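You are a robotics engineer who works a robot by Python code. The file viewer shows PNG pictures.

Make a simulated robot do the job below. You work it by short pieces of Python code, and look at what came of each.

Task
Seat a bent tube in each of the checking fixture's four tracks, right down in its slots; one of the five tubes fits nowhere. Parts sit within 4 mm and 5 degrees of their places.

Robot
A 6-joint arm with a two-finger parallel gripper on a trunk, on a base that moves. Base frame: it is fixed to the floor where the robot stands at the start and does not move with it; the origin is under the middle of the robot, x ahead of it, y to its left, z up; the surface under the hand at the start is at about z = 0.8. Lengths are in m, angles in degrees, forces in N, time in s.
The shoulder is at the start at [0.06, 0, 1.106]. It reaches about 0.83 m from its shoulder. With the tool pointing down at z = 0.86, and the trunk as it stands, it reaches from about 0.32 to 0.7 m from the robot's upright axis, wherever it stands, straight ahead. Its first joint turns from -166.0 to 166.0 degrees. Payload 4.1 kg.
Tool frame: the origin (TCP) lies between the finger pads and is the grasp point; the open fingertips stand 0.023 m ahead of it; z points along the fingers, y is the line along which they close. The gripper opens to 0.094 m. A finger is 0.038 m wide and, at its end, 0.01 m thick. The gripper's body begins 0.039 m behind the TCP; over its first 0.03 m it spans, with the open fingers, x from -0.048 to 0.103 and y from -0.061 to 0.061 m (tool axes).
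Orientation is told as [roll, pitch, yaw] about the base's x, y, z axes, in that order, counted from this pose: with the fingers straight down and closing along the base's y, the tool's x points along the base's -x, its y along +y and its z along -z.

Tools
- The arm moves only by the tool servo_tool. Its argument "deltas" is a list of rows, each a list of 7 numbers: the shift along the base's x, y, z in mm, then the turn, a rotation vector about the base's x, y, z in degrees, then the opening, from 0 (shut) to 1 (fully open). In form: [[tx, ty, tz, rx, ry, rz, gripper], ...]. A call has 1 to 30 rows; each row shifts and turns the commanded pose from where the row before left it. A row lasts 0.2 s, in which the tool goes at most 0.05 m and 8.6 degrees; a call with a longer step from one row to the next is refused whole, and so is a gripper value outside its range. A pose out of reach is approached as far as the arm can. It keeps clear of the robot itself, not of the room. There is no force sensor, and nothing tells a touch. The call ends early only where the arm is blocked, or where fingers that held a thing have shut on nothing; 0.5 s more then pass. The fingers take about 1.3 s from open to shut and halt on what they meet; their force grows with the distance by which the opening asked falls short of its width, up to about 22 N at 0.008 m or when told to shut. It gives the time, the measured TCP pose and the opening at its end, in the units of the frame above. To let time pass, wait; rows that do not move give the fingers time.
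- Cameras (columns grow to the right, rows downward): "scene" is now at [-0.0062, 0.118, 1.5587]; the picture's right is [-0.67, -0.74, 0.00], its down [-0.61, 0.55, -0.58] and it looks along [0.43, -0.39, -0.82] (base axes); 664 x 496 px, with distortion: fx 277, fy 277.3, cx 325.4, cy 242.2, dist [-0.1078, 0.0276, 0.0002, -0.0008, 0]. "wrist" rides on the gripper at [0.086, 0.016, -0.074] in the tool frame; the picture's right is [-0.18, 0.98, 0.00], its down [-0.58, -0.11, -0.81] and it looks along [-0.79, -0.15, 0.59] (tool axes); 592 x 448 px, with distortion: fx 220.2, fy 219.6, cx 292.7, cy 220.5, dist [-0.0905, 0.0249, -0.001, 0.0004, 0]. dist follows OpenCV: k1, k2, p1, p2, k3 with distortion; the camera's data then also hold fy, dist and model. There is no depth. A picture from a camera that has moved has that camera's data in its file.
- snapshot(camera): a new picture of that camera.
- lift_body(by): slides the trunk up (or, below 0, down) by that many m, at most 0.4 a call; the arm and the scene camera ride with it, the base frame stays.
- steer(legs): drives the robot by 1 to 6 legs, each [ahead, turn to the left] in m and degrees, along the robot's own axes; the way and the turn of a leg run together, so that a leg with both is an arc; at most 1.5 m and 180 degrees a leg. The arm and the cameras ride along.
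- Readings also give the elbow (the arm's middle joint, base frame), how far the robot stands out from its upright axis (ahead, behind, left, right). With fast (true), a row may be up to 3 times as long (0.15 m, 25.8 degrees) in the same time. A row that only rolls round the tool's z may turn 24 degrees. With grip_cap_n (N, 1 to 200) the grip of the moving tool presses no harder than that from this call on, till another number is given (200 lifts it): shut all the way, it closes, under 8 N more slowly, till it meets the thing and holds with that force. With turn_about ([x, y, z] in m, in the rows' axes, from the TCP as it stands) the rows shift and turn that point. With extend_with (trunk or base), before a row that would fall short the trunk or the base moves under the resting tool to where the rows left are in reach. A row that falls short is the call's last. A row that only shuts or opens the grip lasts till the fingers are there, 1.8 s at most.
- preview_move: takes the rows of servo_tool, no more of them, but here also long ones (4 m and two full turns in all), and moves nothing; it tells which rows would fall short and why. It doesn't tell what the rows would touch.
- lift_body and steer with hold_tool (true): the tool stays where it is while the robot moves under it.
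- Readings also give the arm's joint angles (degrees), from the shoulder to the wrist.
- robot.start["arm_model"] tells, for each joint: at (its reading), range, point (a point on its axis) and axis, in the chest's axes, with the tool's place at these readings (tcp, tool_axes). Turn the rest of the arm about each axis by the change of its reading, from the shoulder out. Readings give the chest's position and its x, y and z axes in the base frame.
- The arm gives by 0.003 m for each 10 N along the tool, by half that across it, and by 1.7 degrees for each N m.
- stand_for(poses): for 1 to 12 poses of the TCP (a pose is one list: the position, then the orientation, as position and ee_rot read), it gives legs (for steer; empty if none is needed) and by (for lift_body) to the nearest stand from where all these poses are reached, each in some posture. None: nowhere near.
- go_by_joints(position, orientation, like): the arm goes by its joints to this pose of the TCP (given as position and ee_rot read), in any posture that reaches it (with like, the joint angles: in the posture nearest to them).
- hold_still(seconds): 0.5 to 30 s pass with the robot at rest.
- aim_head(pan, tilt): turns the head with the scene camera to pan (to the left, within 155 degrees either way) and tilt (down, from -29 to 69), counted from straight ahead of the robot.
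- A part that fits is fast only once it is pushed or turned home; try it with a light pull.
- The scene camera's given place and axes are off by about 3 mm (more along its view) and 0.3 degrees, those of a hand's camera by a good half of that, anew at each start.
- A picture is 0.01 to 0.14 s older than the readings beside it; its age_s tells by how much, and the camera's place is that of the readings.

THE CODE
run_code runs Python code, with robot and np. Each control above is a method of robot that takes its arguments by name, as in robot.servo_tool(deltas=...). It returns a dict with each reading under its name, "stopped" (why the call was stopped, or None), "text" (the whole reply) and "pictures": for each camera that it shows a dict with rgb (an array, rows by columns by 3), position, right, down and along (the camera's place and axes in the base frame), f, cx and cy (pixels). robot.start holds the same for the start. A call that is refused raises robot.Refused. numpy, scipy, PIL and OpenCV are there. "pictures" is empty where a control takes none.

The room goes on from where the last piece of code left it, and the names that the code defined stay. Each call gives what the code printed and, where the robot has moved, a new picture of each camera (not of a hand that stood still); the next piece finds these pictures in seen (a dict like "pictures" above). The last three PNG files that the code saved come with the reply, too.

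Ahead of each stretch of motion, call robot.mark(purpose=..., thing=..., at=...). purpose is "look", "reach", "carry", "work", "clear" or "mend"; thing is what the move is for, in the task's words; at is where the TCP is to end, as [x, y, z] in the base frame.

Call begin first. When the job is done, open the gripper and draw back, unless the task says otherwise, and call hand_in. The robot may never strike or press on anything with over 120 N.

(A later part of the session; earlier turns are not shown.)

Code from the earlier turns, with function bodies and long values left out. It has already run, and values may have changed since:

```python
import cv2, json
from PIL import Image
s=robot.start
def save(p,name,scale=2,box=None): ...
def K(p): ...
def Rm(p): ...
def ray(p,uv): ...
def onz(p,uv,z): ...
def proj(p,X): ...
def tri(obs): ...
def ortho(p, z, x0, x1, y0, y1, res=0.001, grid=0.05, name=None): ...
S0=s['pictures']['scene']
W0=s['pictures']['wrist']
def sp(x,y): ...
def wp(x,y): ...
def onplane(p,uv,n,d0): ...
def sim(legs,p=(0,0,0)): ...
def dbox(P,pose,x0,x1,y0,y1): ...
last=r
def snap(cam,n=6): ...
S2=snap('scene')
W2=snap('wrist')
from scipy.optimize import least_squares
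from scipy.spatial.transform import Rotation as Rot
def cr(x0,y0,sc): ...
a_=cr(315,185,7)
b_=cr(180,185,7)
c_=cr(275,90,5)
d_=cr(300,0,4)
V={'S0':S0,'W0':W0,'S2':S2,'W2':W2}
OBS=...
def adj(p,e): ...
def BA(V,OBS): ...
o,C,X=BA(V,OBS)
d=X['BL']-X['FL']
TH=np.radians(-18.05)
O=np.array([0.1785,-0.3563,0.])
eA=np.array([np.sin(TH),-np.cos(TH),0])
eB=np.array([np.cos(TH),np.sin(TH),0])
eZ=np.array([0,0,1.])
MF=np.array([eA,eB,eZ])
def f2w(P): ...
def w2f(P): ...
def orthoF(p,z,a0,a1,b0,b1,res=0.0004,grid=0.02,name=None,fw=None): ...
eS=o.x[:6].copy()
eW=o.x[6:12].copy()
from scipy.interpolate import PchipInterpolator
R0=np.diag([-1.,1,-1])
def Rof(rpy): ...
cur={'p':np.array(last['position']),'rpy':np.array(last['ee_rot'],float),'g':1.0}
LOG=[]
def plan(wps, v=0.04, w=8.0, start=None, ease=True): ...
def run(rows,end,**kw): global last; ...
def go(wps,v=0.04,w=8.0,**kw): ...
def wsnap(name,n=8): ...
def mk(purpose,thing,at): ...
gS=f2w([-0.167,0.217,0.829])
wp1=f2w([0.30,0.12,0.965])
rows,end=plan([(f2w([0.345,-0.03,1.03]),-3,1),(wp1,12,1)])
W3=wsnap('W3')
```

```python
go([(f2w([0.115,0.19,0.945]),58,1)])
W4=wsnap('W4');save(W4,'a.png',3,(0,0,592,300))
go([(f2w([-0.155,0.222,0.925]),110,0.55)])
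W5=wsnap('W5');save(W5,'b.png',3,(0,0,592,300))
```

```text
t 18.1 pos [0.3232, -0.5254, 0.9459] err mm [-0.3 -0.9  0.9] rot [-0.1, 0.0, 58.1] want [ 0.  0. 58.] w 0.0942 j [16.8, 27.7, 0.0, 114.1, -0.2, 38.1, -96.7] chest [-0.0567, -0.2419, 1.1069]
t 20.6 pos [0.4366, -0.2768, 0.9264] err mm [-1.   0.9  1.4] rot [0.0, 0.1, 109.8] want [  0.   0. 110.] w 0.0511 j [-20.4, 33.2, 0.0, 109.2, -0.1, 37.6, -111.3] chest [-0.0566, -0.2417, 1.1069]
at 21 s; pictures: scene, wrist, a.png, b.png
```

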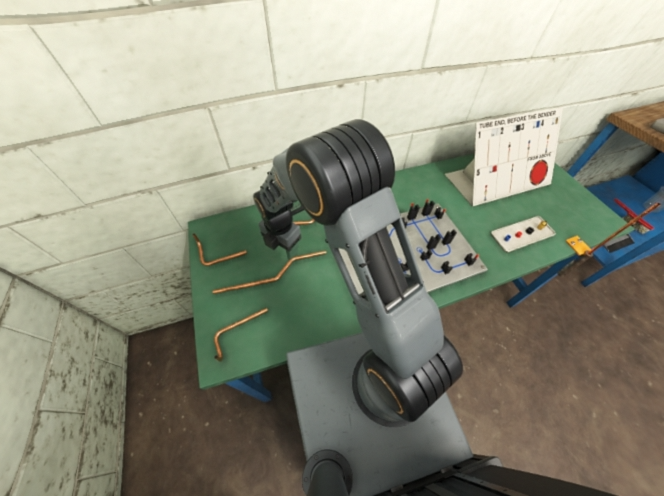

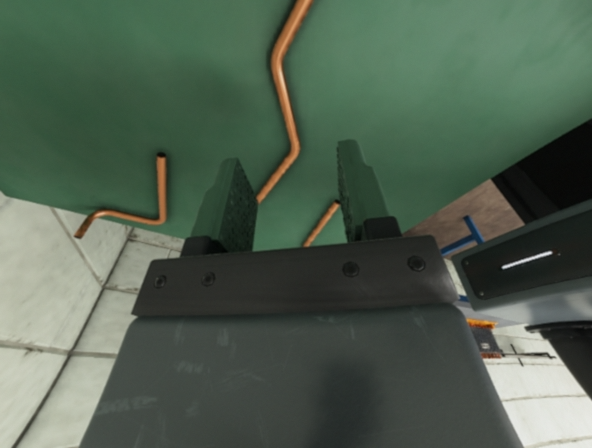

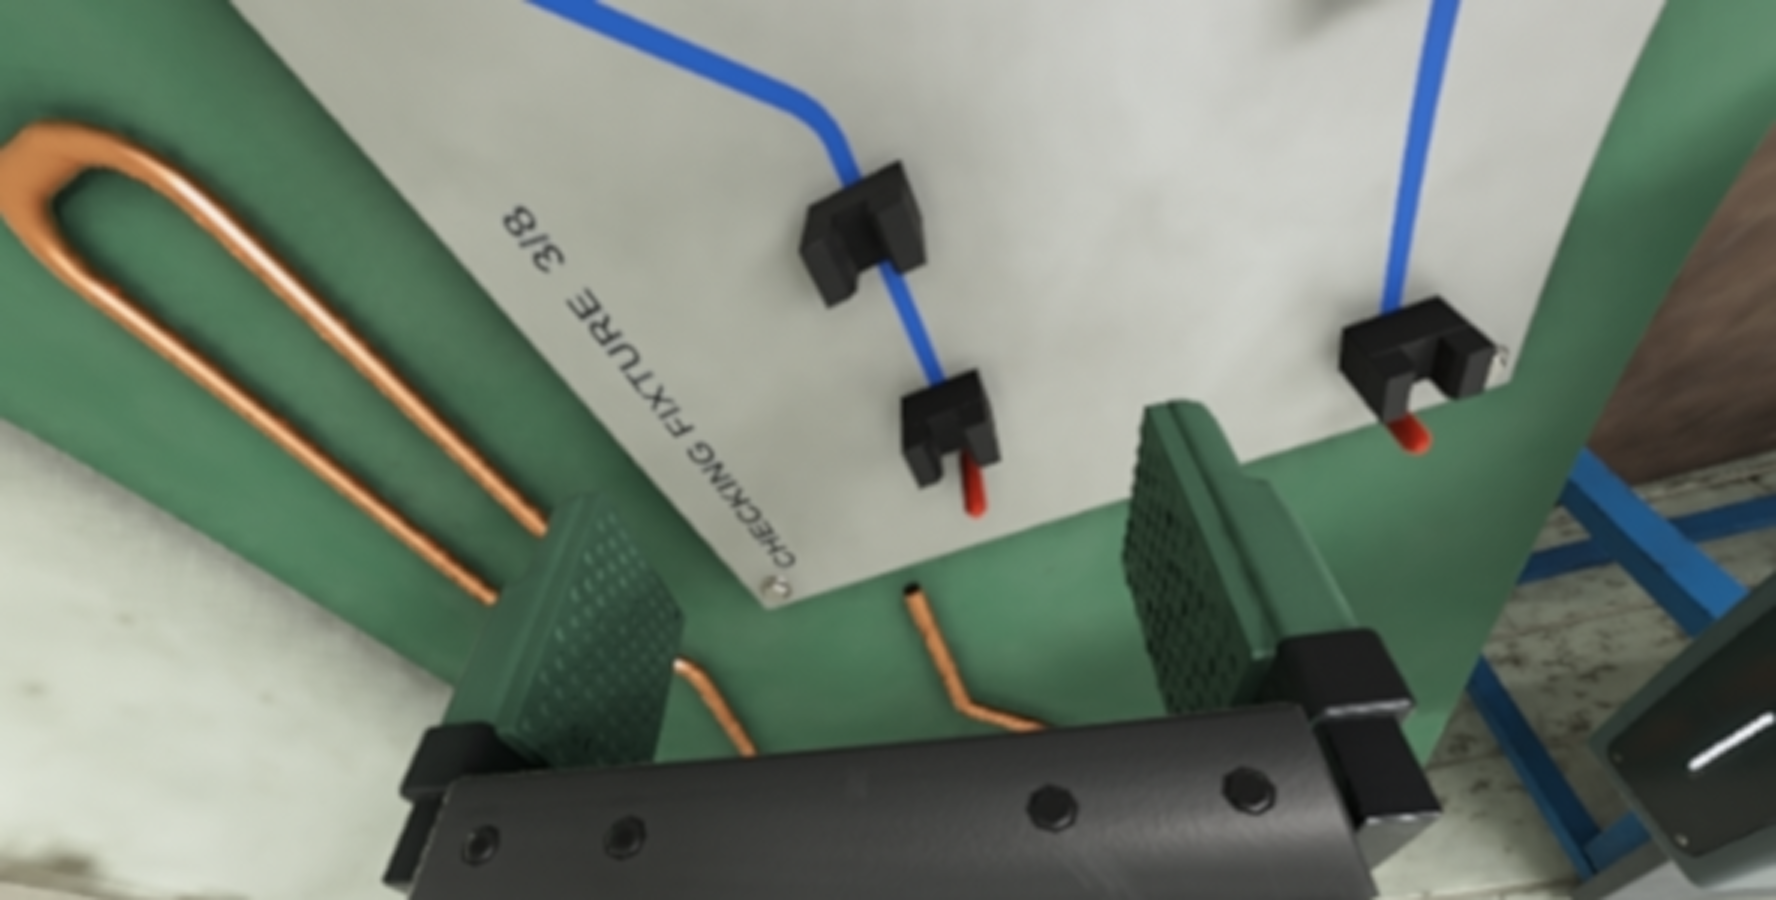

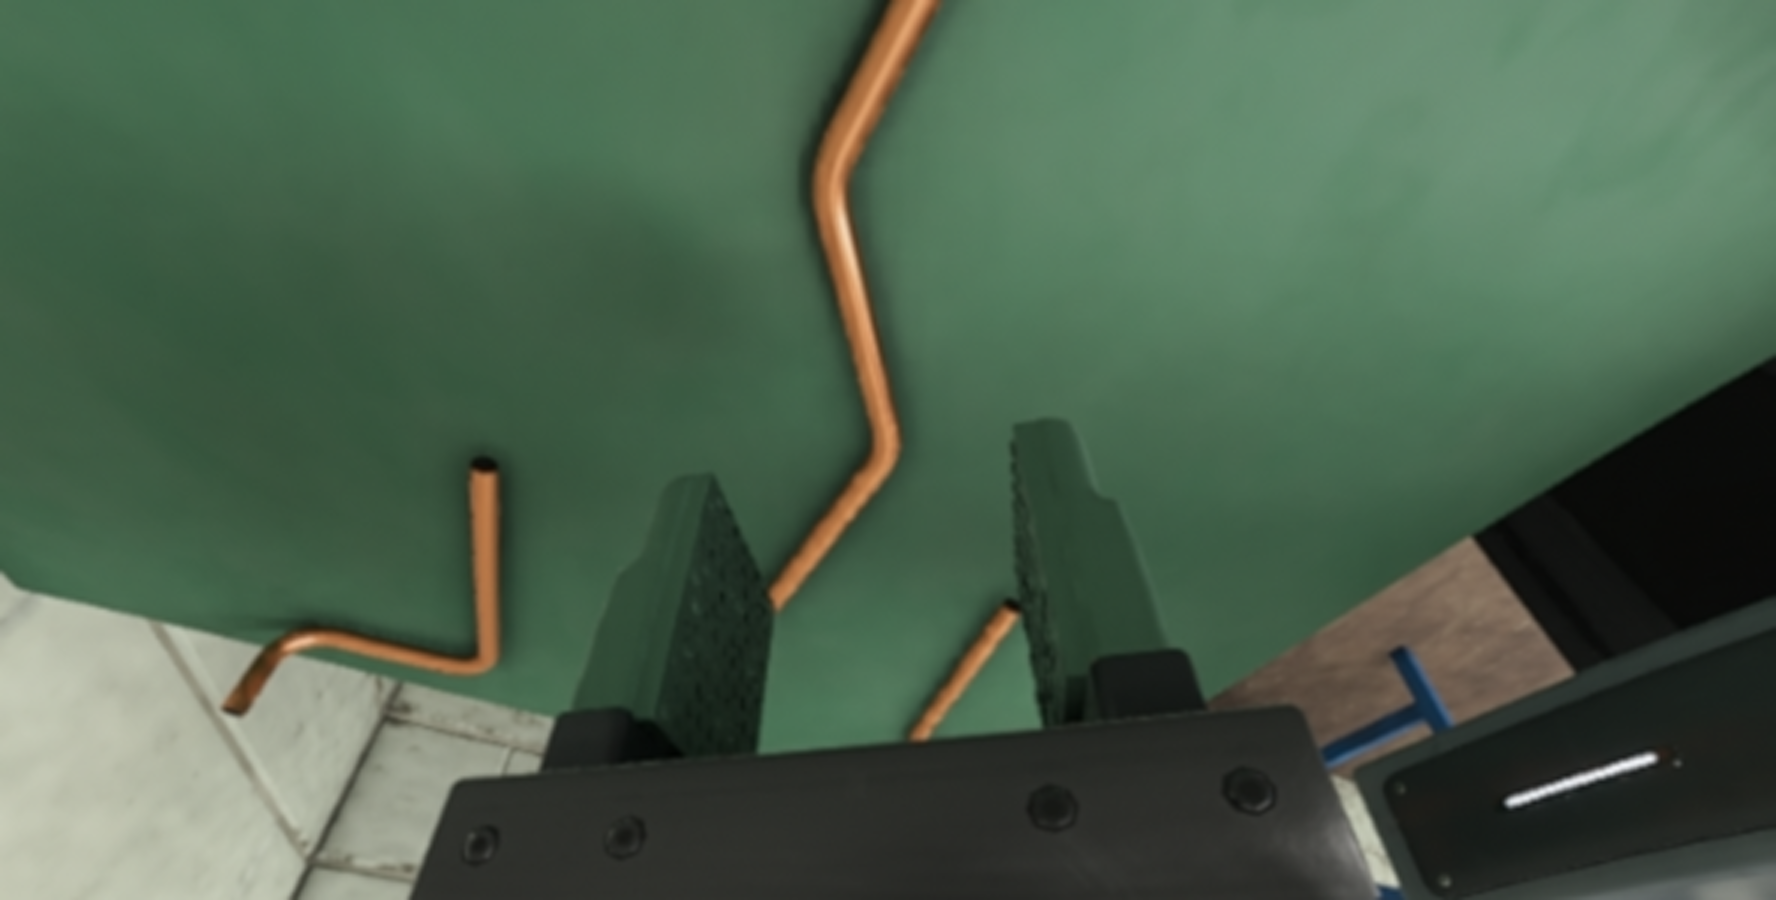

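```python
from scipy.ndimage import map_coordinates
RT=0.00476
PAR={}  # name:[value,prior,sigma]
def addp(n,v,s_): PAR[n]=[v,v,s_]
for n,v in dict(fx=0.1785,fy=-0.3563,fz=0.816,tz=0.810,W=.438,D=.301,
 Ab=.045,Aa=.180,Ar=.126,A0=.019,Bb=.045,Ba=.265,Br=.141,B0=.410,
 Sb0=.186,Sb1=.2455,Sa0=.160,Sa1=.219,S0=.049,S1=.415,Ua0=.3055,Ua1=.3655,Ub=.095,U0=.281,R=.022,
 pA1=.038,pA2=.141,pA3=.091,pB1=.392,pB2=.303,pB3=.106,pS1=.069,pS2=.135,pS3=.255,pS4=.402,pU1=.135,pU2=.268,
 pw=.013,pt=.007,ph=.030,phU=.057,sw=.006,ch=.003,cw=.004,sd=.016,
 qA=.015,qB=.414,qS0=.044,qS1=.420,qU=.285,qh=.030,qhU=.057,qr=.003,h1=.05,h3=.05).items(): addp(n,v,0.01)
addp('fth',np.radians(-18.05),0.05)
def ang(a,b): d=np.array(b)-a;return np.arctan2(d[1],d[0])
# tube pose on table: place of the tube's reference point (in its track's coordinates) and its turn, in the first frame
for n,(a,b,t) in dict(A=(-.4035,.0755,189.5),B=(-.4155,.311,3.5),S=(-.134,.2445,175),U=(.240,.389,88)).items():
    addp('t'+n+'a',a,.02);addp('t'+n+'b',b,.02);addp('t'+n+'t',np.radians(t),.2)
for i in range(6):
    PAR['eS%d'%i]=[eS[i],0,[.003,.003,.005,.0052,.0052,.0052][i]]
    PAR['eW%d'%i]=[eW[i],0,[.0018,.0018,.003,.0035,.0035,.0035][i]]
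def addview(v):
    for i in range(6): addp('%s_%d'%(v,i),0.,[.0004,.0004,.0004,.0012,.0012,.0012][i])
for v in V: addview(v)
def vals(): return {k:v[0] for k,v in PAR.items()}
def cam(v,q=None):
    q=q or vals()
    return adj(V[v],np.array([q['e%s%d'%(v[0],i)]+q.get('%s_%d'%(v,i),0) for i in range(6)]))
def FW(q,P):
    t=q['fth'];M=np.array([[np.sin(t),-np.cos(t),0],[np.cos(t),np.sin(t),0],[0,0,1]])
    return np.array(P,float)@M+[q['fx'],q['fy'],q['fz']]
def WF(q,P):
    t=q['fth'];M=np.array([[np.sin(t),-np.cos(t),0],[np.cos(t),np.sin(t),0],[0,0,1]])
    return (np.array(P,float)-[q['fx'],q['fy'],q['fz']])@M.T
def bent(pts,R,ns,na=8):
    pts=np.array(pts,float);out=[];st=pts[0]
    for i in range(1,len(pts)):
        if i==len(pts)-1: out.append(np.linspace(st,pts[i],ns[i-1]+1));break
        d0=pts[i]-pts[i-1];d0/=np.linalg.norm(d0);d1=pts[i+1]-pts[i];d1/=np.linalg.norm(d1)
        th=np.arccos(d0@d1);L=R*np.tan(th/2);a=pts[i]-d0*L;n=d1-d0*(d0@d1);n/=np.linalg.norm(n)
        out.append(np.linspace(st,a,ns[i-1],endpoint=False))
        t=np.linspace(0,th,na,endpoint=False)[:,None];out.append(a+R*np.sin(t)*d0+R*(1-np.cos(t))*n);st=pts[i]+d1*L
    return np.vstack(out)
def track(q,n,tube=False):
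    R=q['R']
    if n=='A':
        p=[(q['A0'],q['Ab'],0),(q['Aa'],q['Ab'],0),(q['Aa'],q['Ar'],0)]
        return bent(p+[(q['Aa'],q['Ar'],q['h1'])],R,[36,10,7]) if tube else bent(p,R,[30,12])[:-3]
    if n=='B':
        p=[(q['B0'],q['Bb'],0),(q['Ba'],q['Bb'],0),(q['Ba'],q['Br'],0)]
        return bent(p+[(q['Ba'],q['Br'],q['h3'])],R,[32,12,7]) if tube else bent(p,R,[28,15])[:-3]
    if n=='S': return bent([(q['S0'],q['Sb0'],0),(q['Sa0'],q['Sb0'],0),(q['Sa1'],q['Sb1'],0),(q['S1'],q['Sb1'],0)],R,[24,18,40],5)
    if n=='U': return bent([(q['Ua0'],q['U0'],0),(q['Ua0'],q['Ub'],0),(q['Ua1'],q['Ub'],0),(q['Ua1'],q['U0'],0)],R,[36,4,36])
def ref(q,n): return np.array({'A':(q['Aa'],q['Ab'],0),'B':(q['Ba'],q['Bb'],0),'S':(q['Sa0'],q['Sb0'],0),'U':((q['Ua0']+q['Ua1'])/2,q['Ub'],0)}[n])
def Rz(t): return np.array([[np.cos(t),-np.sin(t),0],[np.sin(t),np.cos(t),0],[0,0,1]])
def ontable(q,n,P): return f2w((np.array(P,float)-ref(q,n))@Rz(q['t'+n+'t']).T+[q['t'+n+'a'],q['t'+n+'b'],q['tz']])
def postlist(q):
    h,H=q['ph'],q['phU']
    return [(q['pA1'],q['Ab'],0,h),(q['pA2'],q['Ab'],0,h),(q['Aa'],q['pA3'],1,h),(q['pB1'],q['Bb'],0,h),(q['pB2'],q['Bb'],0,h),(q['Ba'],q['pB3'],1,h),
     (q['pS1'],q['Sb0'],0,h),(q['pS2'],q['Sb0'],0,h),(q['pS3'],q['Sb1'],0,h),(q['pS4'],q['Sb1'],0,h),
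     (q['Ua0'],q['pU1'],1,H),(q['Ua1'],q['pU1'],1,H),(q['Ua0'],q['pU2'],1,H),(q['Ua1'],q['pU2'],1,H)]
def postverts(q):
    out=[];w,s_,c,cw,sd=q['pw'],q['sw'],q['ch'],q['cw'],q['sd']
    for a,b,o_,h in postlist(q):
        pr=np.array([(-w,0),(w,0),(w,h),(s_+cw,h),(s_,h-c),(s_,h-sd),(-s_,h-sd),(-s_,h-c),(-s_-cw,h),(-w,h)])
        l=np.r_[pr[:,0],pr[:,0]];t=np.repeat([-q['pt'],q['pt']],10);z=np.r_[pr[:,1],pr[:,1]]
        out.append(np.c_[a+l,b+t,z] if o_ else np.c_[a+t,b+l,z])
    return np.array(out)
EDG=np.array([(i,(i+1)%10) for i in range(10)]+[(10+i,10+(i+1)%10) for i in range(10)]+[(i,i+10) for i in range(10)])
FR_=np.array([.25,.5,.75])
def postsamples(q):
    Vv=postverts(q);A=Vv[:,EDG[:,0]];B=Vv[:,EDG[:,1]]
    P=A[:,:,None]+(B-A)[:,:,None]*FR_[:,None];T=np.repeat((B-A)[:,:,None],3,2)
    return P.reshape(-1,3),T.reshape(-1,3)
def pins(q): return np.array([(q['qA'],q['Ab'],q['qh']),(q['qB'],q['Bb'],q['qh']),(q['qS0'],q['Sb0'],q['qh']),(q['qS1'],q['Sb1'],q['qh']),(q['Ua0'],q['qU'],q['qhU']),(q['Ua1'],q['qU'],q['qhU'])])
def feat(q,k):
    if k[0]=='line': return FW(q,track(q,k[1]))
    if k[0]=='tube': return ontable(q,k[1],track(q,k[1],True))
    if k[0]=='post': return FW(q,postsamples(q)[0])
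    if k[0]=='pin':
        P=pins(q)[k[1]];return FW(q,np.c_[np.tile(P[:2],(12,1)),np.linspace(.003,P[2]-.003,12)])
    if k[0]=='pts': return FW(q,np.vstack([[(0,0,0),(q['W'],0,0),(0,q['D'],0),(q['W'],q['D'],0),(q['Aa'],q['Ar'],0),(q['Ba'],q['Br'],0)],pins(q)]))
    return EXTRA[k[0]](q,k)
EXTRA={}
def prof(I,uv,n,ts): 
    P=uv+n*ts[:,None];return map_coordinates(I,[P[:,1],P[:,0]],order=1,mode='nearest')
def inimg(p,uv,m=3): h,w=p['rgb'].shape[:2];return m<=uv[0]<w-m and m<=uv[1]<h-m
def ridge(p,I,Xs,rad,minc,search=3,flat=False,tol=.3):
    uv=proj(p,Xs);T=np.gradient(Xs,axis=0);T/=np.linalg.norm(T,axis=1)[:,None]
    sd=np.cross(T,[0,0,1.] if flat else Xs-p['position']);sd/=np.linalg.norm(sd,axis=1)[:,None]+1e-12
    t2=proj(p,Xs+T*1e-3)-uv;e=proj(p,Xs+sd*rad)-uv;e2=proj(p,Xs-sd*rad)-uv;out=[]
    for i in range(1,len(Xs)-1):
        if not inimg(p,uv[i]) or np.linalg.norm(t2[i])<1e-3: continue
        n=np.array([-t2[i,1],t2[i,0]])/np.linalg.norm(t2[i]);hw=abs((e[i]-e2[i])@n)/2;off=(e[i]+e2[i])@n/2
        if not(inimg(p,uv[i]+n*(hw+2),0) and inimg(p,uv[i]-n*(hw+2),0)): continue
        L=hw+search+2.5;ts=np.arange(-L,L,.2);y=prof(I,uv[i],n,ts)
        c=np.where(abs(ts)<=search+hw*.5)[0];j=c[np.argmax(y[c])]
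        bl,br=y[:j+1].min(),y[j:].min()
        if y[j]-max(bl,br)<minc: continue
        l=j;r=j;tl=(y[j]+bl)/2;tr=(y[j]+br)/2
        while y[l]>tl:l-=1
        while y[r]>tr:r+=1
        a=ts[l]+.2*(tl-y[l])/(y[l+1]-y[l]);b=ts[r]-.2*(tr-y[r])/(y[r-1]-y[r])
        if abs((b-a)/2-max(hw,1.2))>tol*hw+.35: continue
        out.append((i,uv[i]+n*((a+b)/2-off),n,(b-a)/2/hw))
    return out
def postmask(p,q,sc=4):
    h,w=p['rgb'].shape[:2];M=np.zeros((h*sc,w*sc),np.uint8)
    for Vv in postverts(q):
        uv=proj(p,FW(q,Vv))
        if np.abs(uv).max()>1500: continue
        u=(((uv+.5)*sc-.5)*16).round().astype(np.int32)
        for f in [list(range(10)),list(range(10,20))]+[[i,(i+1)%10,10+(i+1)%10,10+i] for i in range(10)]: cv2.fillPoly(M,[u[f]],255,8,4)
    return M
def postedges(p,q,search=2.5):
    P,T=postsamples(q);uv=proj(p,FW(q,P));t2=proj(p,FW(q,P+T*.25))-uv;M=postmask(p,q);rgb=p['rgb'].astype(float)
    I=rgb[:,:,1];Sat=rgb.max(2)-rgb.min(2);out=[]
    m=lambda u:M[int((u[1]+.5)*4),int((u[0]+.5)*4)]>0
    for i in range(len(P)):
        if not inimg(p,uv[i],5) or np.linalg.norm(t2[i])<1.0: continue
        n=np.array([-t2[i,1],t2[i,0]])/np.linalg.norm(t2[i])
        if m(uv[i]+n*.5): n=-n
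        if any(m(uv[i]+n*d) for d in(.5,2,3.5)) or not all(m(uv[i]-n*d) for d in(.5,2)): continue
        ts=np.arange(-search-.5,search+.6,.2);y=prof(I,uv[i],n,ts)
        lo,hi=y[:3].mean(),y[-3:].mean()
        if lo>70 or hi<100 or prof(Sat,uv[i],n,ts).max()>32: continue
        th=(lo+hi)/2;j=np.argmax(y>th)
        if j==0: continue
        out.append((i,uv[i]+n*(ts[j]-.2*(y[j]-th)/(y[j]-y[j-1])),n,1))
    return out
def chans(p):
    r,g,b=[p['rgb'][:,:,i].astype(float) for i in range(3)]
    return dict(blue=np.clip(b-r,-10,None),cop=np.clip(r-g,-22,28),red=np.clip(r-1.6*g,0,None))
MEAS={};PTS=[]
ONT={v:'ABSU' for v in V}
def pack(o_,sig): return (np.array([a[0] for a in o_]),np.array([a[1] for a in o_]),np.array([a[2] for a in o_]),sig,np.array([a[3] for a in o_]))
HOOK={}
def measure(v,search=3):
    q=vals();p=cam(v,q);ch=chans(p);m={}
    for n in 'ABSU':
        m[('line',n)]=(ridge(p,ch['blue'],feat(q,('line',n)),.002,35,search,True),.3)
        if n in ONT[v]: m[('tube',n)]=(ridge(p,ch['cop'],feat(q,('tube',n)),RT,32,search),.45)
    for i in range(6): m[('pin',i)]=(ridge(p,ch['red'],feat(q,('pin',i)),q['qr'],35,min(search,2)),.5)
    m[('post',)]=(postedges(p,q),.45)
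    if v in HOOK: HOOK[v](v,p,q,ch,m,search)
    MEAS[v]={k:pack(*a) for k,a in m.items() if len(a[0])}
ptmap=dict(FL=0,FR=1,BL=2,BR=3,rA=4,rB=5,pA=6,pB=7,pS1=8,pS2=9,pU1=10,pU2=11)
tmap=dict(T2s=('S',0),T2l=('S',-1),T1e=('A',0),T1t=('A',-1),T3e=('B',0),T3t=('B',-1),T5n=('U',0),T5f=('U',-1))
def addpt(n,v,uv,sig=.5):
    if n in ptmap: PTS.append((v,('pts',),ptmap[n],np.array(uv),sig))
    elif n in tmap: PTS.append((v,('tube',tmap[n][0]),tmap[n][1],np.array(uv),sig))
for n in OBS:
    for v,uv in OBS[n].items(): addpt(n,v,uv)
e_=cr(0,0,3)
for n,v,xy in [('rB','W3',(956,346)),('rA','W3',(1179,388)),('BR','W3',(476,542)),('pU1','W3',(745,677)),('pS2','W3',(484,507)),('BL','W4',(768,609)),('FL','W4',(1510,382)),('pS1','W4',(976,508)),('pA','W4',(1415,440)),('T2s','W4',(911,590)),('T3e','W5',(484,464)),('T1e','W5',(1012,605)),('T3t','W5',(233,710))]: addpt(n,v,e_(*xy))
def solve(free=None,views=None,verbose=True):
    names=free or list(PAR);views=views or list(MEAS);q=vals()
    sg=np.array([PAR[n][2] for n in names]);pr=np.array([PAR[n][1] for n in names])
    keys=set(k for v in views for k in MEAS[v])|set(p[1] for p in PTS if p[0] in views)
    def rv(v,q,Fe):
        p=cam(v,q);r=[np.zeros(0)]
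        for k,(i,m,n,s_,_) in MEAS[v].items(): r.append((((proj(p,Fe[k][i])-m)*n).sum(1)+(q.get('bias'+v[0],0) if k[0]=='post' else 0))/s_)
        for vv,k,i,uv,s_ in PTS:
            if vv==v: r.append((proj(p,Fe[k][i])[0]-uv)/s_)
        return np.concatenate(r)
    for it in range(3):
        Fe={k:feat(q,k) for k in keys};r0=[rv(v,q,Fe) for v in views];r=np.concatenate(r0);J=np.zeros((len(r),len(names)))
        for j,n in enumerate(names):
            q2=dict(q);q2[n]+=1e-6
            if '_' in n:
                vv=n.split('_')[0];F2=dict(Fe)
                for k in keys:
                    if vv in k[1:]: F2[k]=feat(q2,k)
                J[:,j]=(np.concatenate([rv(v,q2,F2) if v==vv else r0[i] for i,v in enumerate(views)])-r)/1e-6
            else:
                F2={k:feat(q2,k) for k in keys};J[:,j]=(np.concatenate([rv(v,q2,F2) for v in views])-r)/1e-6
        x=np.array([q[n] for n in names]);dx=np.zeros(len(x));Js=J*sg
        for k in range(8):
            w=1/(1+((r+J@dx)/(2.0 if k>2 or it else 6))**2);H=Js.T@(Js*w[:,None])+np.eye(len(x))
            dx=-sg*np.linalg.solve(H,Js.T@(w*r)+(x-pr)/sg)
        for n,a in zip(names,x+dx): q[n]=a
        if np.abs(dx).max()<2e-4: break
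    for n in names: PAR[n][0]=q[n]
    SD.update(zip(names,sg*np.sqrt(np.diag(np.linalg.inv(H)))))
    if verbose:
        Fe={k:feat(q,k) for k in keys};print({v:(len(a),round(float(np.median(abs(a))*1.48),2)) for v in views for a in [rv(v,q,Fe)] if len(a)})
SD={}
addp('biasS',0.,.5);addp('biasW',0.,.5)
import time;t0=time.time()
for it in range(3):
    for v in V: measure(v)
    solve()
print(time.time()-t0)
def show(names): print(', '.join('%s %.1f±%.1f'%(n,PAR[n][0]*1e3,SD.get(n,0)*1e3) for n in names))
show(PAR)
def overlay(v,name,box=(0,0,592,300),sc=3,extra=(),gam=1):
    q=vals();p=cam(v,q);im=cv2.resize(p['rgb'][box[1]:box[3],box[0]:box[2]],None,fx=sc,fy=sc,interpolation=cv2.INTER_CUBIC)
    im=(255*(im/255.)**gam).astype(np.uint8)
    def pl(Xs,col):
        uv=proj(p,Xs)
        for a,b in zip(uv[:-1],uv[1:]):
            if max(abs(a).max(),abs(b).max())<900: cv2.line(im,*[tuple((((u-box[:2]+.5)*sc-.5)*16).round().astype(int).tolist()) for u in(a,b)],col,1,cv2.LINE_AA,4)
    for n in 'ABSU':
        pl(feat(q,('line',n)),(255,255,0))
        if n in ONT[v]: pl(feat(q,('tube',n)),(0,255,255))
    for Vv in postverts(q):
        for e in EDG: pl(FW(q,Vv[e]),(0,255,0))
    for P in pins(q): pl(FW(q,[P*[1,1,0],P]),(255,255,255))
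    for Xs,col in extra: pl(Xs,col)
    Image.fromarray(im).save(name)
overlay('W3','a.png');overlay('W4','b.png');overlay('W5','c.png')
```

```text
{'S0': (259, 0.16), 'W0': (493, 0.26), 'S2': (653, 0.26), 'W2': (344, 0.23), 'W3': (436, 0.35), 'W4': (226, 0.27), 'W5': (139, 0.23)}
{'S0': (264, 0.16), 'W0': (473, 0.24), 'S2': (669, 0.27), 'W2': (350, 0.24), 'W3': (488, 0.36), 'W4': (259, 0.26), 'W5': (156, 0.24)}
{'S0': (263, 0.17), 'W0': (477, 0.24), 'S2': (663, 0.25), 'W2': (351, 0.24), 'W3': (467, 0.35), 'W4': (255, 0.25), 'W5': (156, 0.25)}
6.796394109725952
fx 178.4±0.4, fy -357.4±0.5, fz 816.6±1.8, tz 806.9±1.8, W 437.4±0.8, D 298.6±0.7, Ab 44.4±0.3, Aa 179.0±0.4, Ar 124.2±0.4, A0 18.1±0.8, Bb 44.7±0.3, Ba 264.0±0.5, Br 139.0±0.5, B0 410.4±1.0, Sb0 184.7±0.4, Sb1 244.6±0.5, Sa0 158.9±0.4, Sa1 219.1±0.5, S0 48.2±0.8, S1 415.9±1.3, Ua0 304.2±0.5, Ua1 364.0±0.6, Ub 94.4±0.3, U0 279.5±0.9, R 23.0±0.2, pA1 37.1±0.4, pA2 141.0±0.4, pA3 90.6±0.3, pB1 391.0±0.6, pB2 302.0±0.5, pB3 105.7±0.3, pS1 69.0±0.4, pS2 134.0±0.4, pS3 254.2±0.5, pS4 401.2±0.7, pU1 134.6±0.4, pU2 267.6±0.6, pw 13.9±0.1, pt 7.9±0.1, ph 31.6±0.2, phU 58.6±0.3, sw 5.2±0.1, ch 2.4±0.3, cw 1.9±0.3, sd 12.9±0.2, qA 13.9±0.4, qB 414.3±0.7, qS0 43.6±0.4, qS1 419.4±0.7, qU 285.1±1.3, qh 28.1±0.3, qhU 54.7±1.0, qr 3.0±10.0, h1 48.5±1.4, h3 49.0±0.7, fth -320.8±1.6, tAa -404.5±0.7, tAb 78.4±0.7, tAt 3305.0±2.7, tBa -415.0±0.9, tBb 316.1±1.0, tBt 37.7±2.7, tSa -132.3±0.6, tSb 246.0±0.6, tSt 3046.8±1.8, tUa 243.1±0.9, tUb 390.2±0.9, tUt 1531.1±2.5, eS0 0.6±1.1, eW0 1.2±0.6, eS1 -4.0±1.4, eW1 -0.8±1.5, eS2 1.6±1.8, eW2 -0.4±1.2, eS3 -3.6±1.4, eW3 1.3±0.8, eS4 2.5±1.5, eW4 2.0±1.3, eS5 -5.3±1.6, eW5 -0.8±1.1, S0_0 0.0±0.4, S0_1 -0.1±0.4, S0_2 0.3±0.4, S0_3 -0.3±0.9, S0_4 0.6±0.9, S0_5 0.6±0.9, W0_0 0.3±0.3, W0_1 -0.2±0.3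, W0_2 -0.2±0.3, W0_3 -1.5±0.8, W0_4 0.1±0.7, W0_5 -1.2±0.6, S2_0 0.0±0.4, S2_1 0.0±0.4, S2_2 -0.3±0.4, S2_3 0.1±0.9, S2_4 -0.5±0.9, S2_5 -0.9±0.9, W2_0 -0.2±0.3, W2_1 -0.1±0.3, W2_2 -0.0±0.3, W2_3 -0.3±0.8, W2_4 0.5±0.8, W2_5 -0.5±0.7, W3_0 0.0±0.3, W3_1 0.0±0.3, W3_2 0.6±0.3, W3_3 -0.1±0.7, W3_4 0.9±0.7, W3_5 -0.2±0.6, W4_0 -0.2±0.3, W4_1 -0.7±0.3, W4_2 0.1±0.3, W4_3 -0.5±0.9, W4_4 -0.5±0.8, W4_5 1.0±0.7, W5_0 0.1±0.4, W5_1 1.0±0.3, W5_2 -0.6±0.3, W5_3 2.5±1.0, W5_4 -0.8±0.9, W5_5 0.9±0.9, biasS -232.9±40.1, biasW -244.9±43.0
at 21 s; pictures: a.png, b.png, c.png
```

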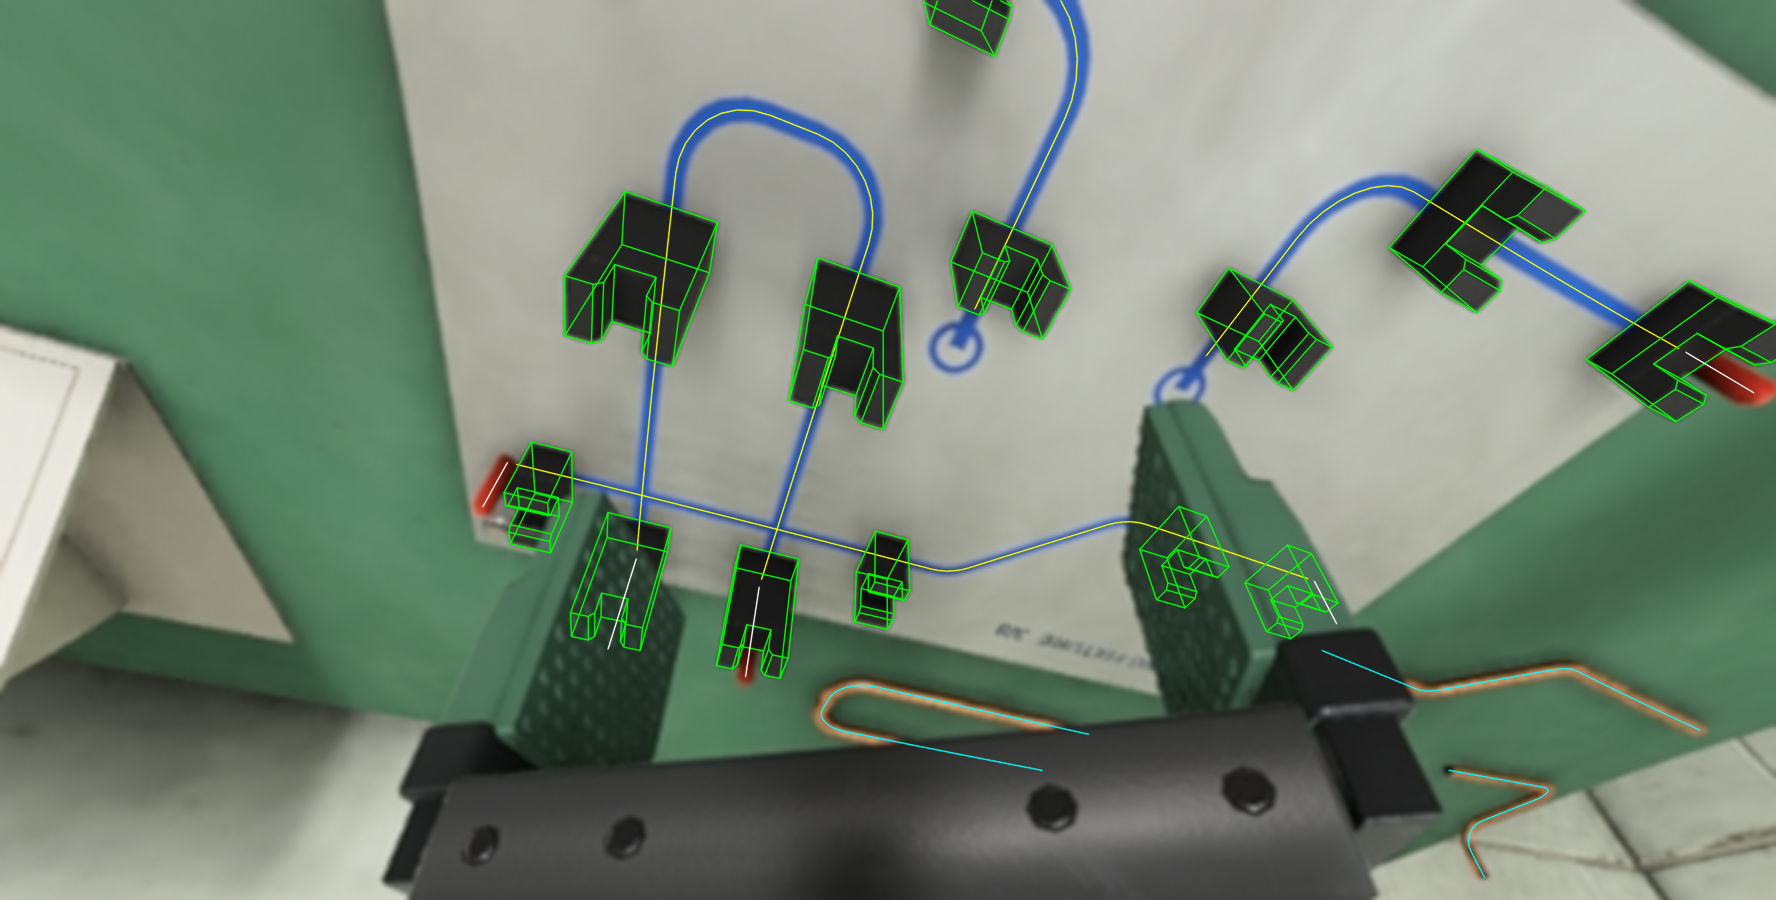

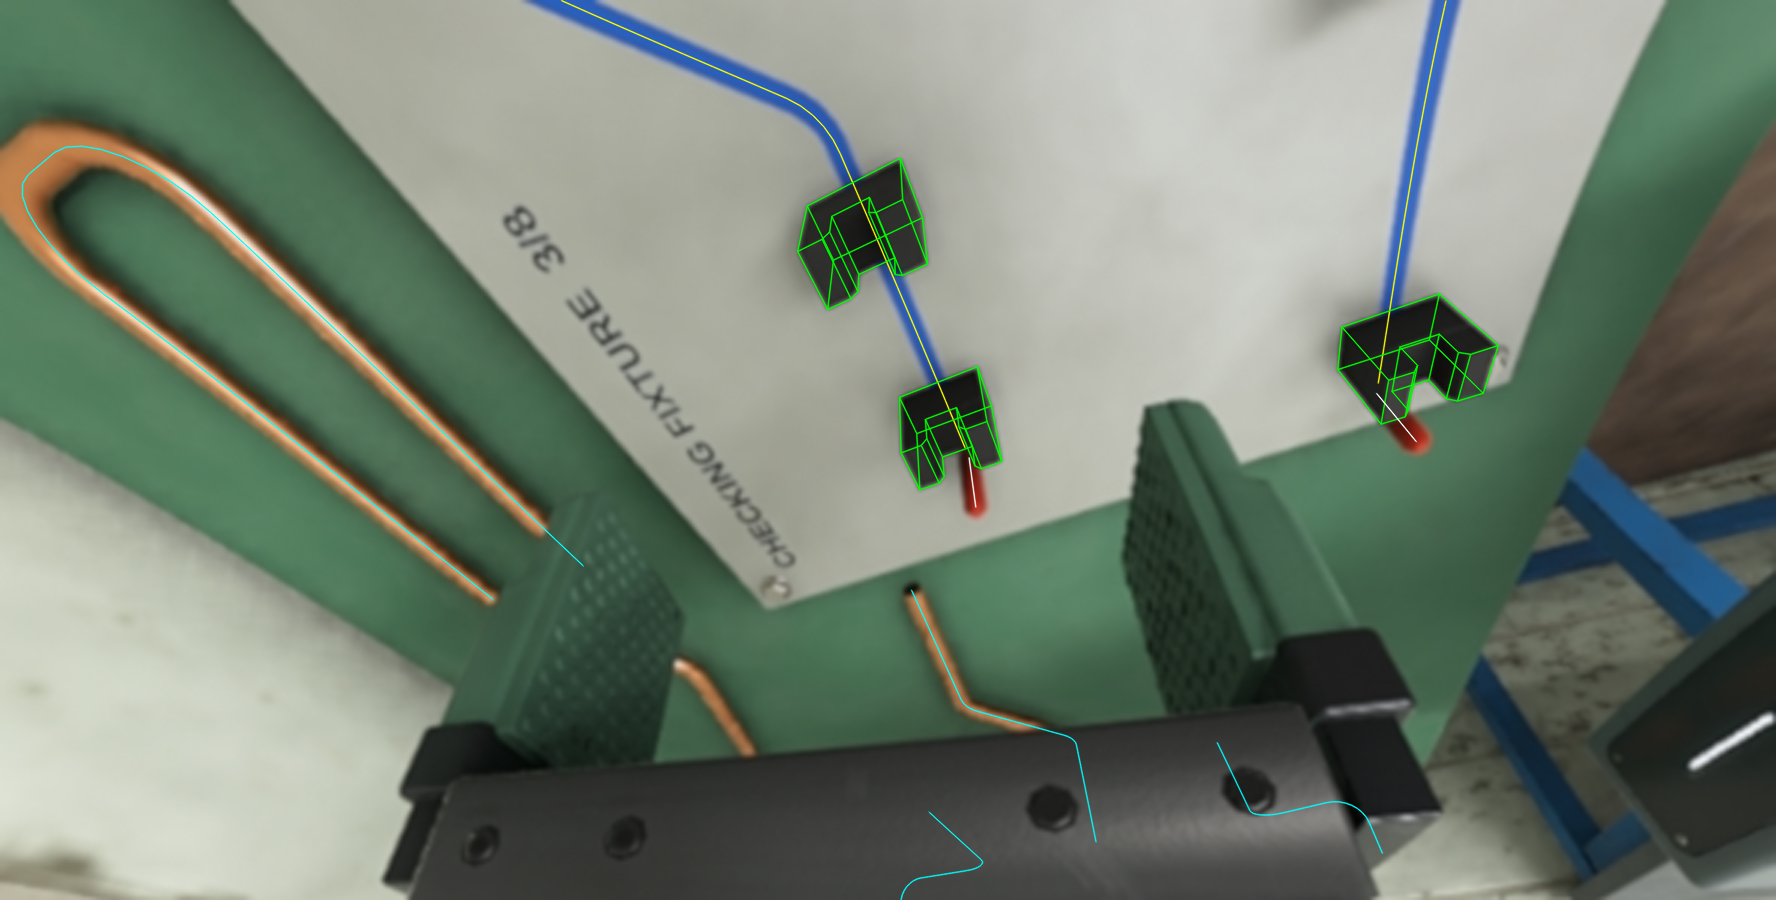

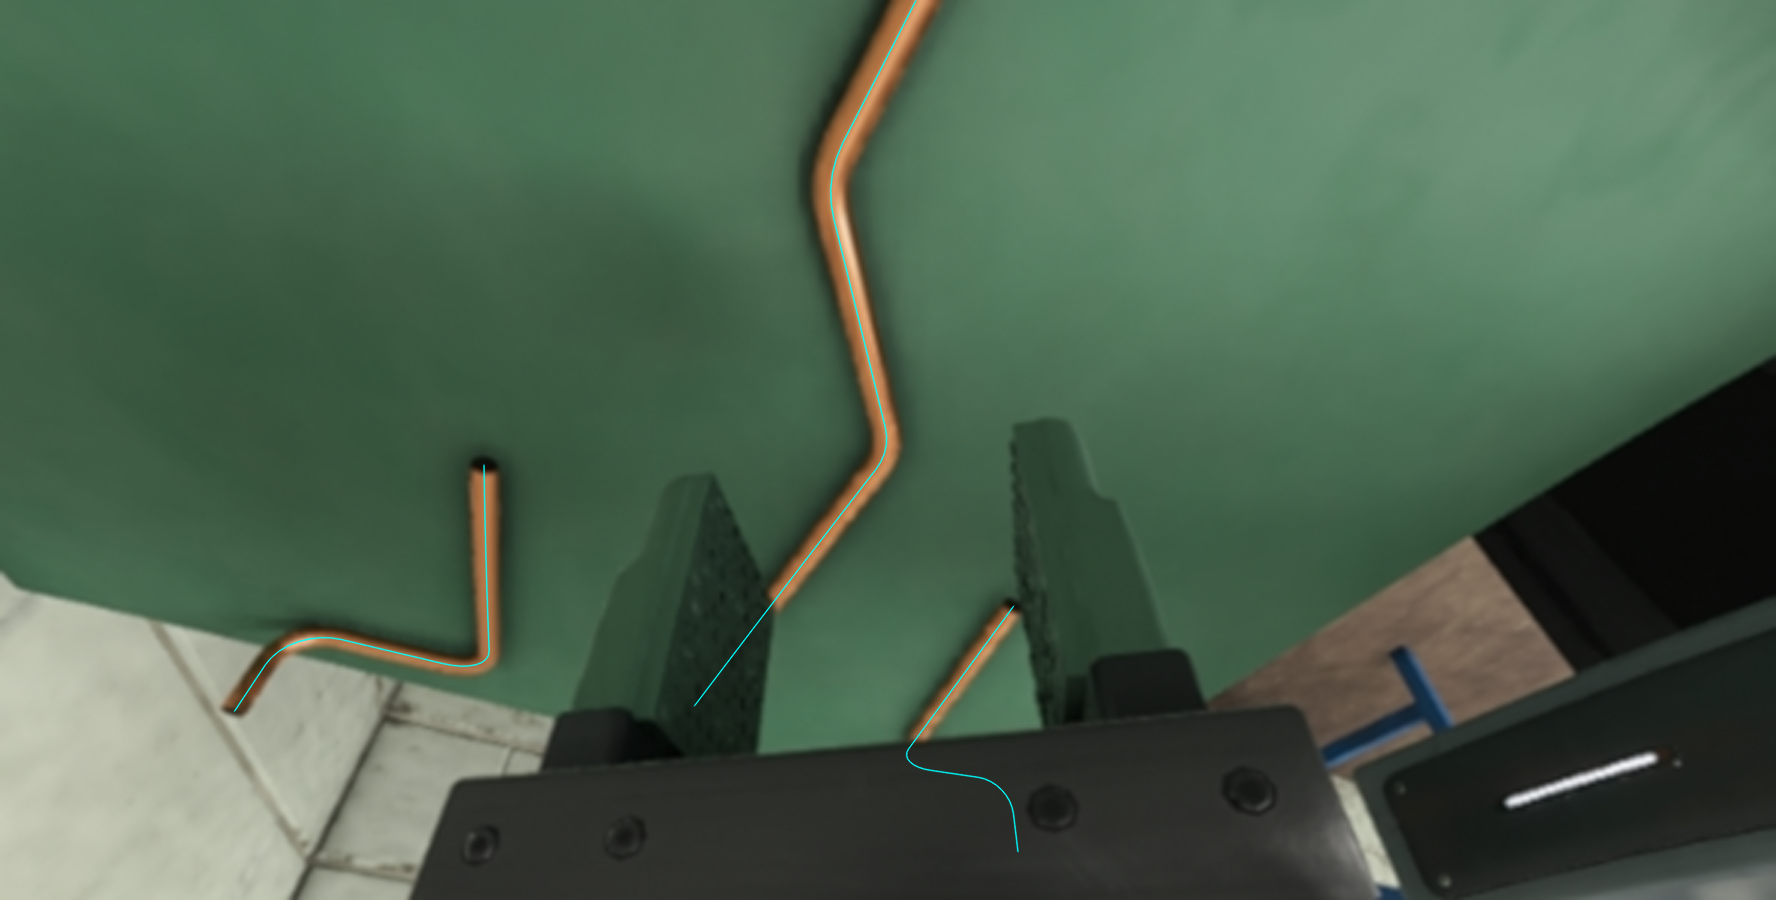

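```python
def toolT(pos,rpy): return np.array(pos,float),Rof(rpy).as_matrix()@R0
for v in ['W3','W4','W5']:
    p=V[v];t,R=toolT(p['rd']['position'],p['rd']['ee_rot'])
    print(v,((p['position']-t)@R*1e3).round(2),(Rm(p)@R).round(4).tolist())
im=np.hstack([cv2.resize(W4['rgb'][150:210,170:235],None,fx=12,fy=12,interpolation=cv2.INTER_CUBIC),cv2.resize(W4['rgb'][125:185,360:425],None,fx=12,fy=12,interpolation=cv2.INTER_CUBIC)])
Image.fromarray(np.clip((im.astype(float)-30)*1.8,0,255).astype(np.uint8)).save('a.png')
im=np.hstack([cv2.resize(W3['rgb'][150:210,170:235],None,fx=12,fy=12,interpolation=cv2.INTER_CUBIC),cv2.resize(W3['rgb'][130:190,360:425],None,fx=12,fy=12,interpolation=cv2.INTER_CUBIC)])
Image.fromarray(np.clip((im.astype(float)-20)*1.4,0,255).astype(np.uint8)).save('b.png')
```

```text
W3 [ 87.63  15.02 -75.62] [[-0.1848, 0.9828, -0.0004], [-0.58, -0.1094, -0.8072], [-0.7934, -0.149, 0.5902]]
W4 [ 85.42  16.55 -77.03] [[-0.1853, 0.9826, -0.0001], [-0.5838, -0.1102, -0.8044], [-0.7905, -0.149, 0.5942]]
W5 [ 86.76  17.69 -73.95] [[-0.1846, 0.9829, -0.0], [-0.5821, -0.1093, -0.8058], [-0.7919, -0.1487, 0.5923]]
at 21 s; pictures: a.png, b.png
```

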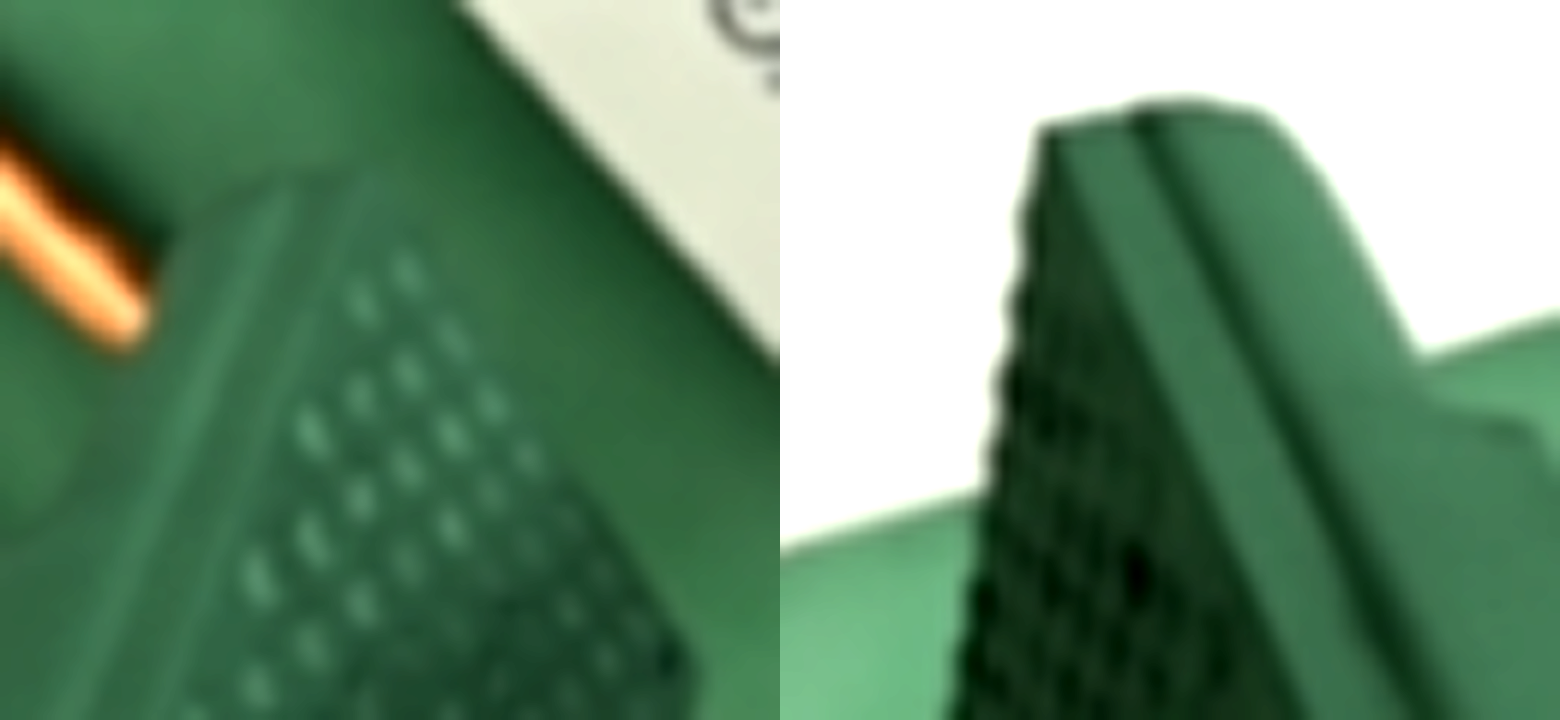

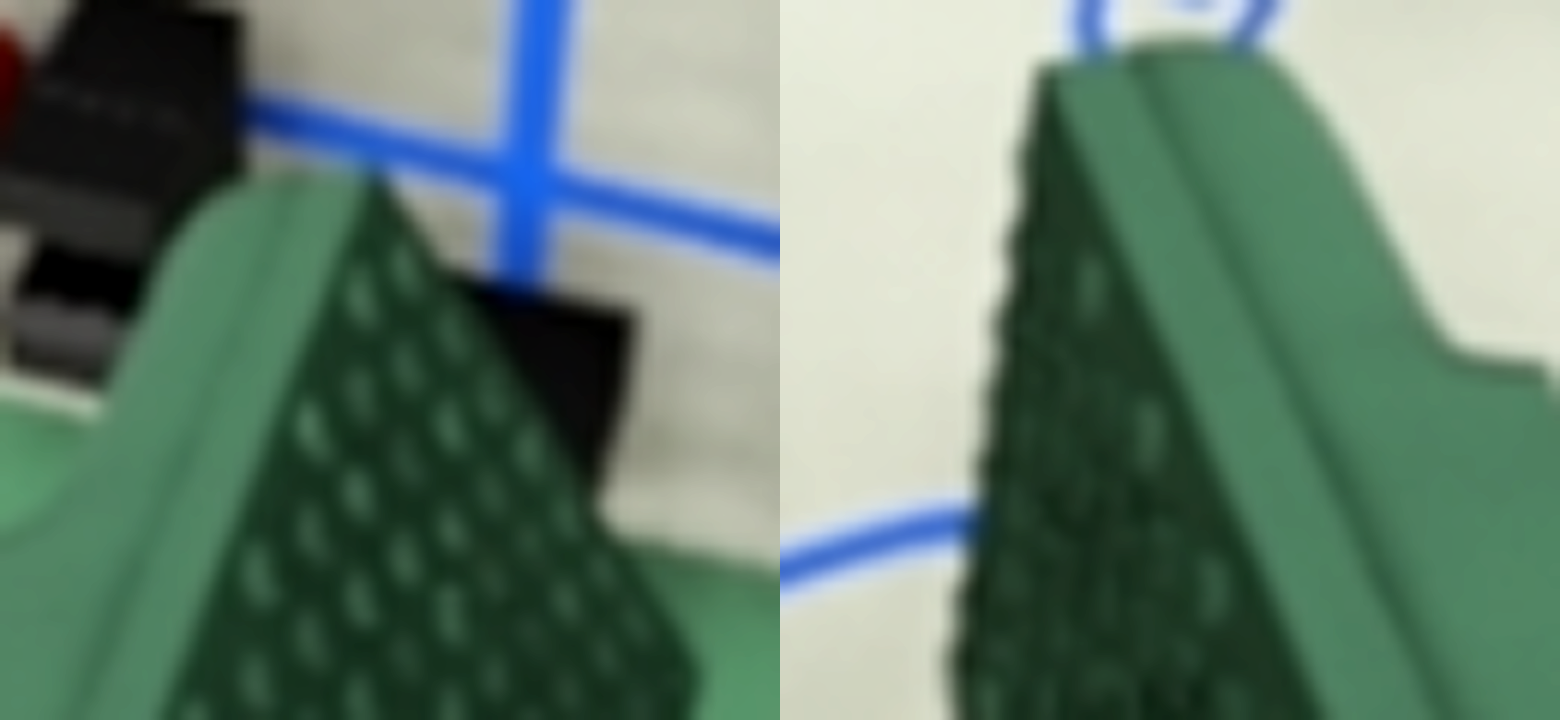

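```python
print([V[v]['spread'] for v in ['W3','W4','W5']], list(last['pictures']))
print(W5['position'],seen['wrist']['position'],[p['position'] for p in last['pictures'].values()])
r=robot.hold_still(seconds=0.5);print(r['text'])
p=robot.snapshot(camera='wrist')['pictures']['wrist'];print(p['position'],p['along'],W5['along'])
t,R=toolT(r['position'],r['ee_rot']);print(((p['position']-t)@R*1e3).round(2),(Rm(p)@R).round(4).tolist())
t,R=toolT(s['position'],s['ee_rot']);print(((W0['position']-t)@R*1e3).round(2),(Rm(W0)@R).round(4).tolist())
t,R=toolT([-0.1069, -0.663, 1.1268],[0,0,-21.9]);print(((W2['position']-t)@R*1e3).round(2),(Rm(W2)@R).round(4).tolist())
for v in ['W3','W4','W5']:
    t,R=toolT(*V[v]['cmd'])
    for p in (V[v],cam(v)): print(v,((p['position']-t)@R*1e3).round(2),(Rm(p)@R).round(4).tolist())
```

```text
[array([0., 0., 0.]), array([0., 0., 0.]), array([0., 0., 0.])] []
[ 0.4493 -0.3643  1.0005] [ 0.4493 -0.3643  1.0005] []
time: 21.1
position: [0.4366, -0.277, 0.9264]
ee_rot: [0.0, 0.1, 109.8]
width: 0.0511
joint angles: [-20.3, 33.1, 0.0, 109.2, -0.1, 37.6, -111.3]
elbow: [0.2033, -0.2707, 1.3475]
trunk travel left (down, up): [-0.536, 0.054]
robot x, y, heading: [-0.0572, -0.244, -21.6]
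stands out: [0.537, 0.262, 0.274, 0.268]
chest position: [-0.0566, -0.2417, 1.1069]
chest axes: [[0.9278, -0.3731, 0.0], [0.3731, 0.9278, -0.0001], [0.0, 0.0001, 1.0]]
head pan, tilt: [-14.9, 54.9]
[ 0.4491 -0.3645  1.0005] [-0.1275  0.7948 -0.5934] [-0.128   0.7945 -0.5937]
[ 86.69  17.88 -73.95] [[-0.1852, 0.9828, 0.0002], [-0.5818, -0.1094, -0.806], [-0.792, -0.1493, 0.592]]
[ 86.6   14.97 -74.53] [[-0.1834, 0.983, -0.0007], [-0.5806, -0.1088, -0.8069], [-0.7933, -0.1476, 0.5907]]
[ 87.12  15.63 -76.2 ] [[-0.1846, 0.9829, 0.0012], [-0.5817, -0.1084, -0.8061], [-0.7921, -0.1494, 0.5917]]
W3 [ 87.5   15.14 -76.3 ] [[-0.1831, 0.9831, 0.002], [-0.583, -0.107, -0.8054], [-0.7916, -0.1486, 0.5927]]
W3 [ 87.56  16.37 -75.51] [[-0.1861, 0.9825, 0.0029], [-0.5818, -0.1078, -0.8061], [-0.7917, -0.1517, 0.5917]]
W4 [ 86.37  16.33 -77.9 ] [[-0.1836, 0.983, 0.0016], [-0.584, -0.1078, -0.8046], [-0.7907, -0.1487, 0.5939]]
W4 [ 87.36  17.46 -76.8 ] [[-0.1847, 0.9828, 0.0025], [-0.5834, -0.1076, -0.805], [-0.7909, -0.1502, 0.5932]]
W5 [ 85.37  18.62 -75.5 ] [[-0.1881, 0.9822, 0.0003], [-0.5831, -0.1113, -0.8048], [-0.7904, -0.1515, 0.5937]]
W5 [ 85.78  19.97 -76.22] [[-0.189, 0.982, 0.0011], [-0.5801, -0.1108, -0.807], [-0.7923, -0.1531, 0.5906]]
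at 21 s; pictures: scene, wrist
```

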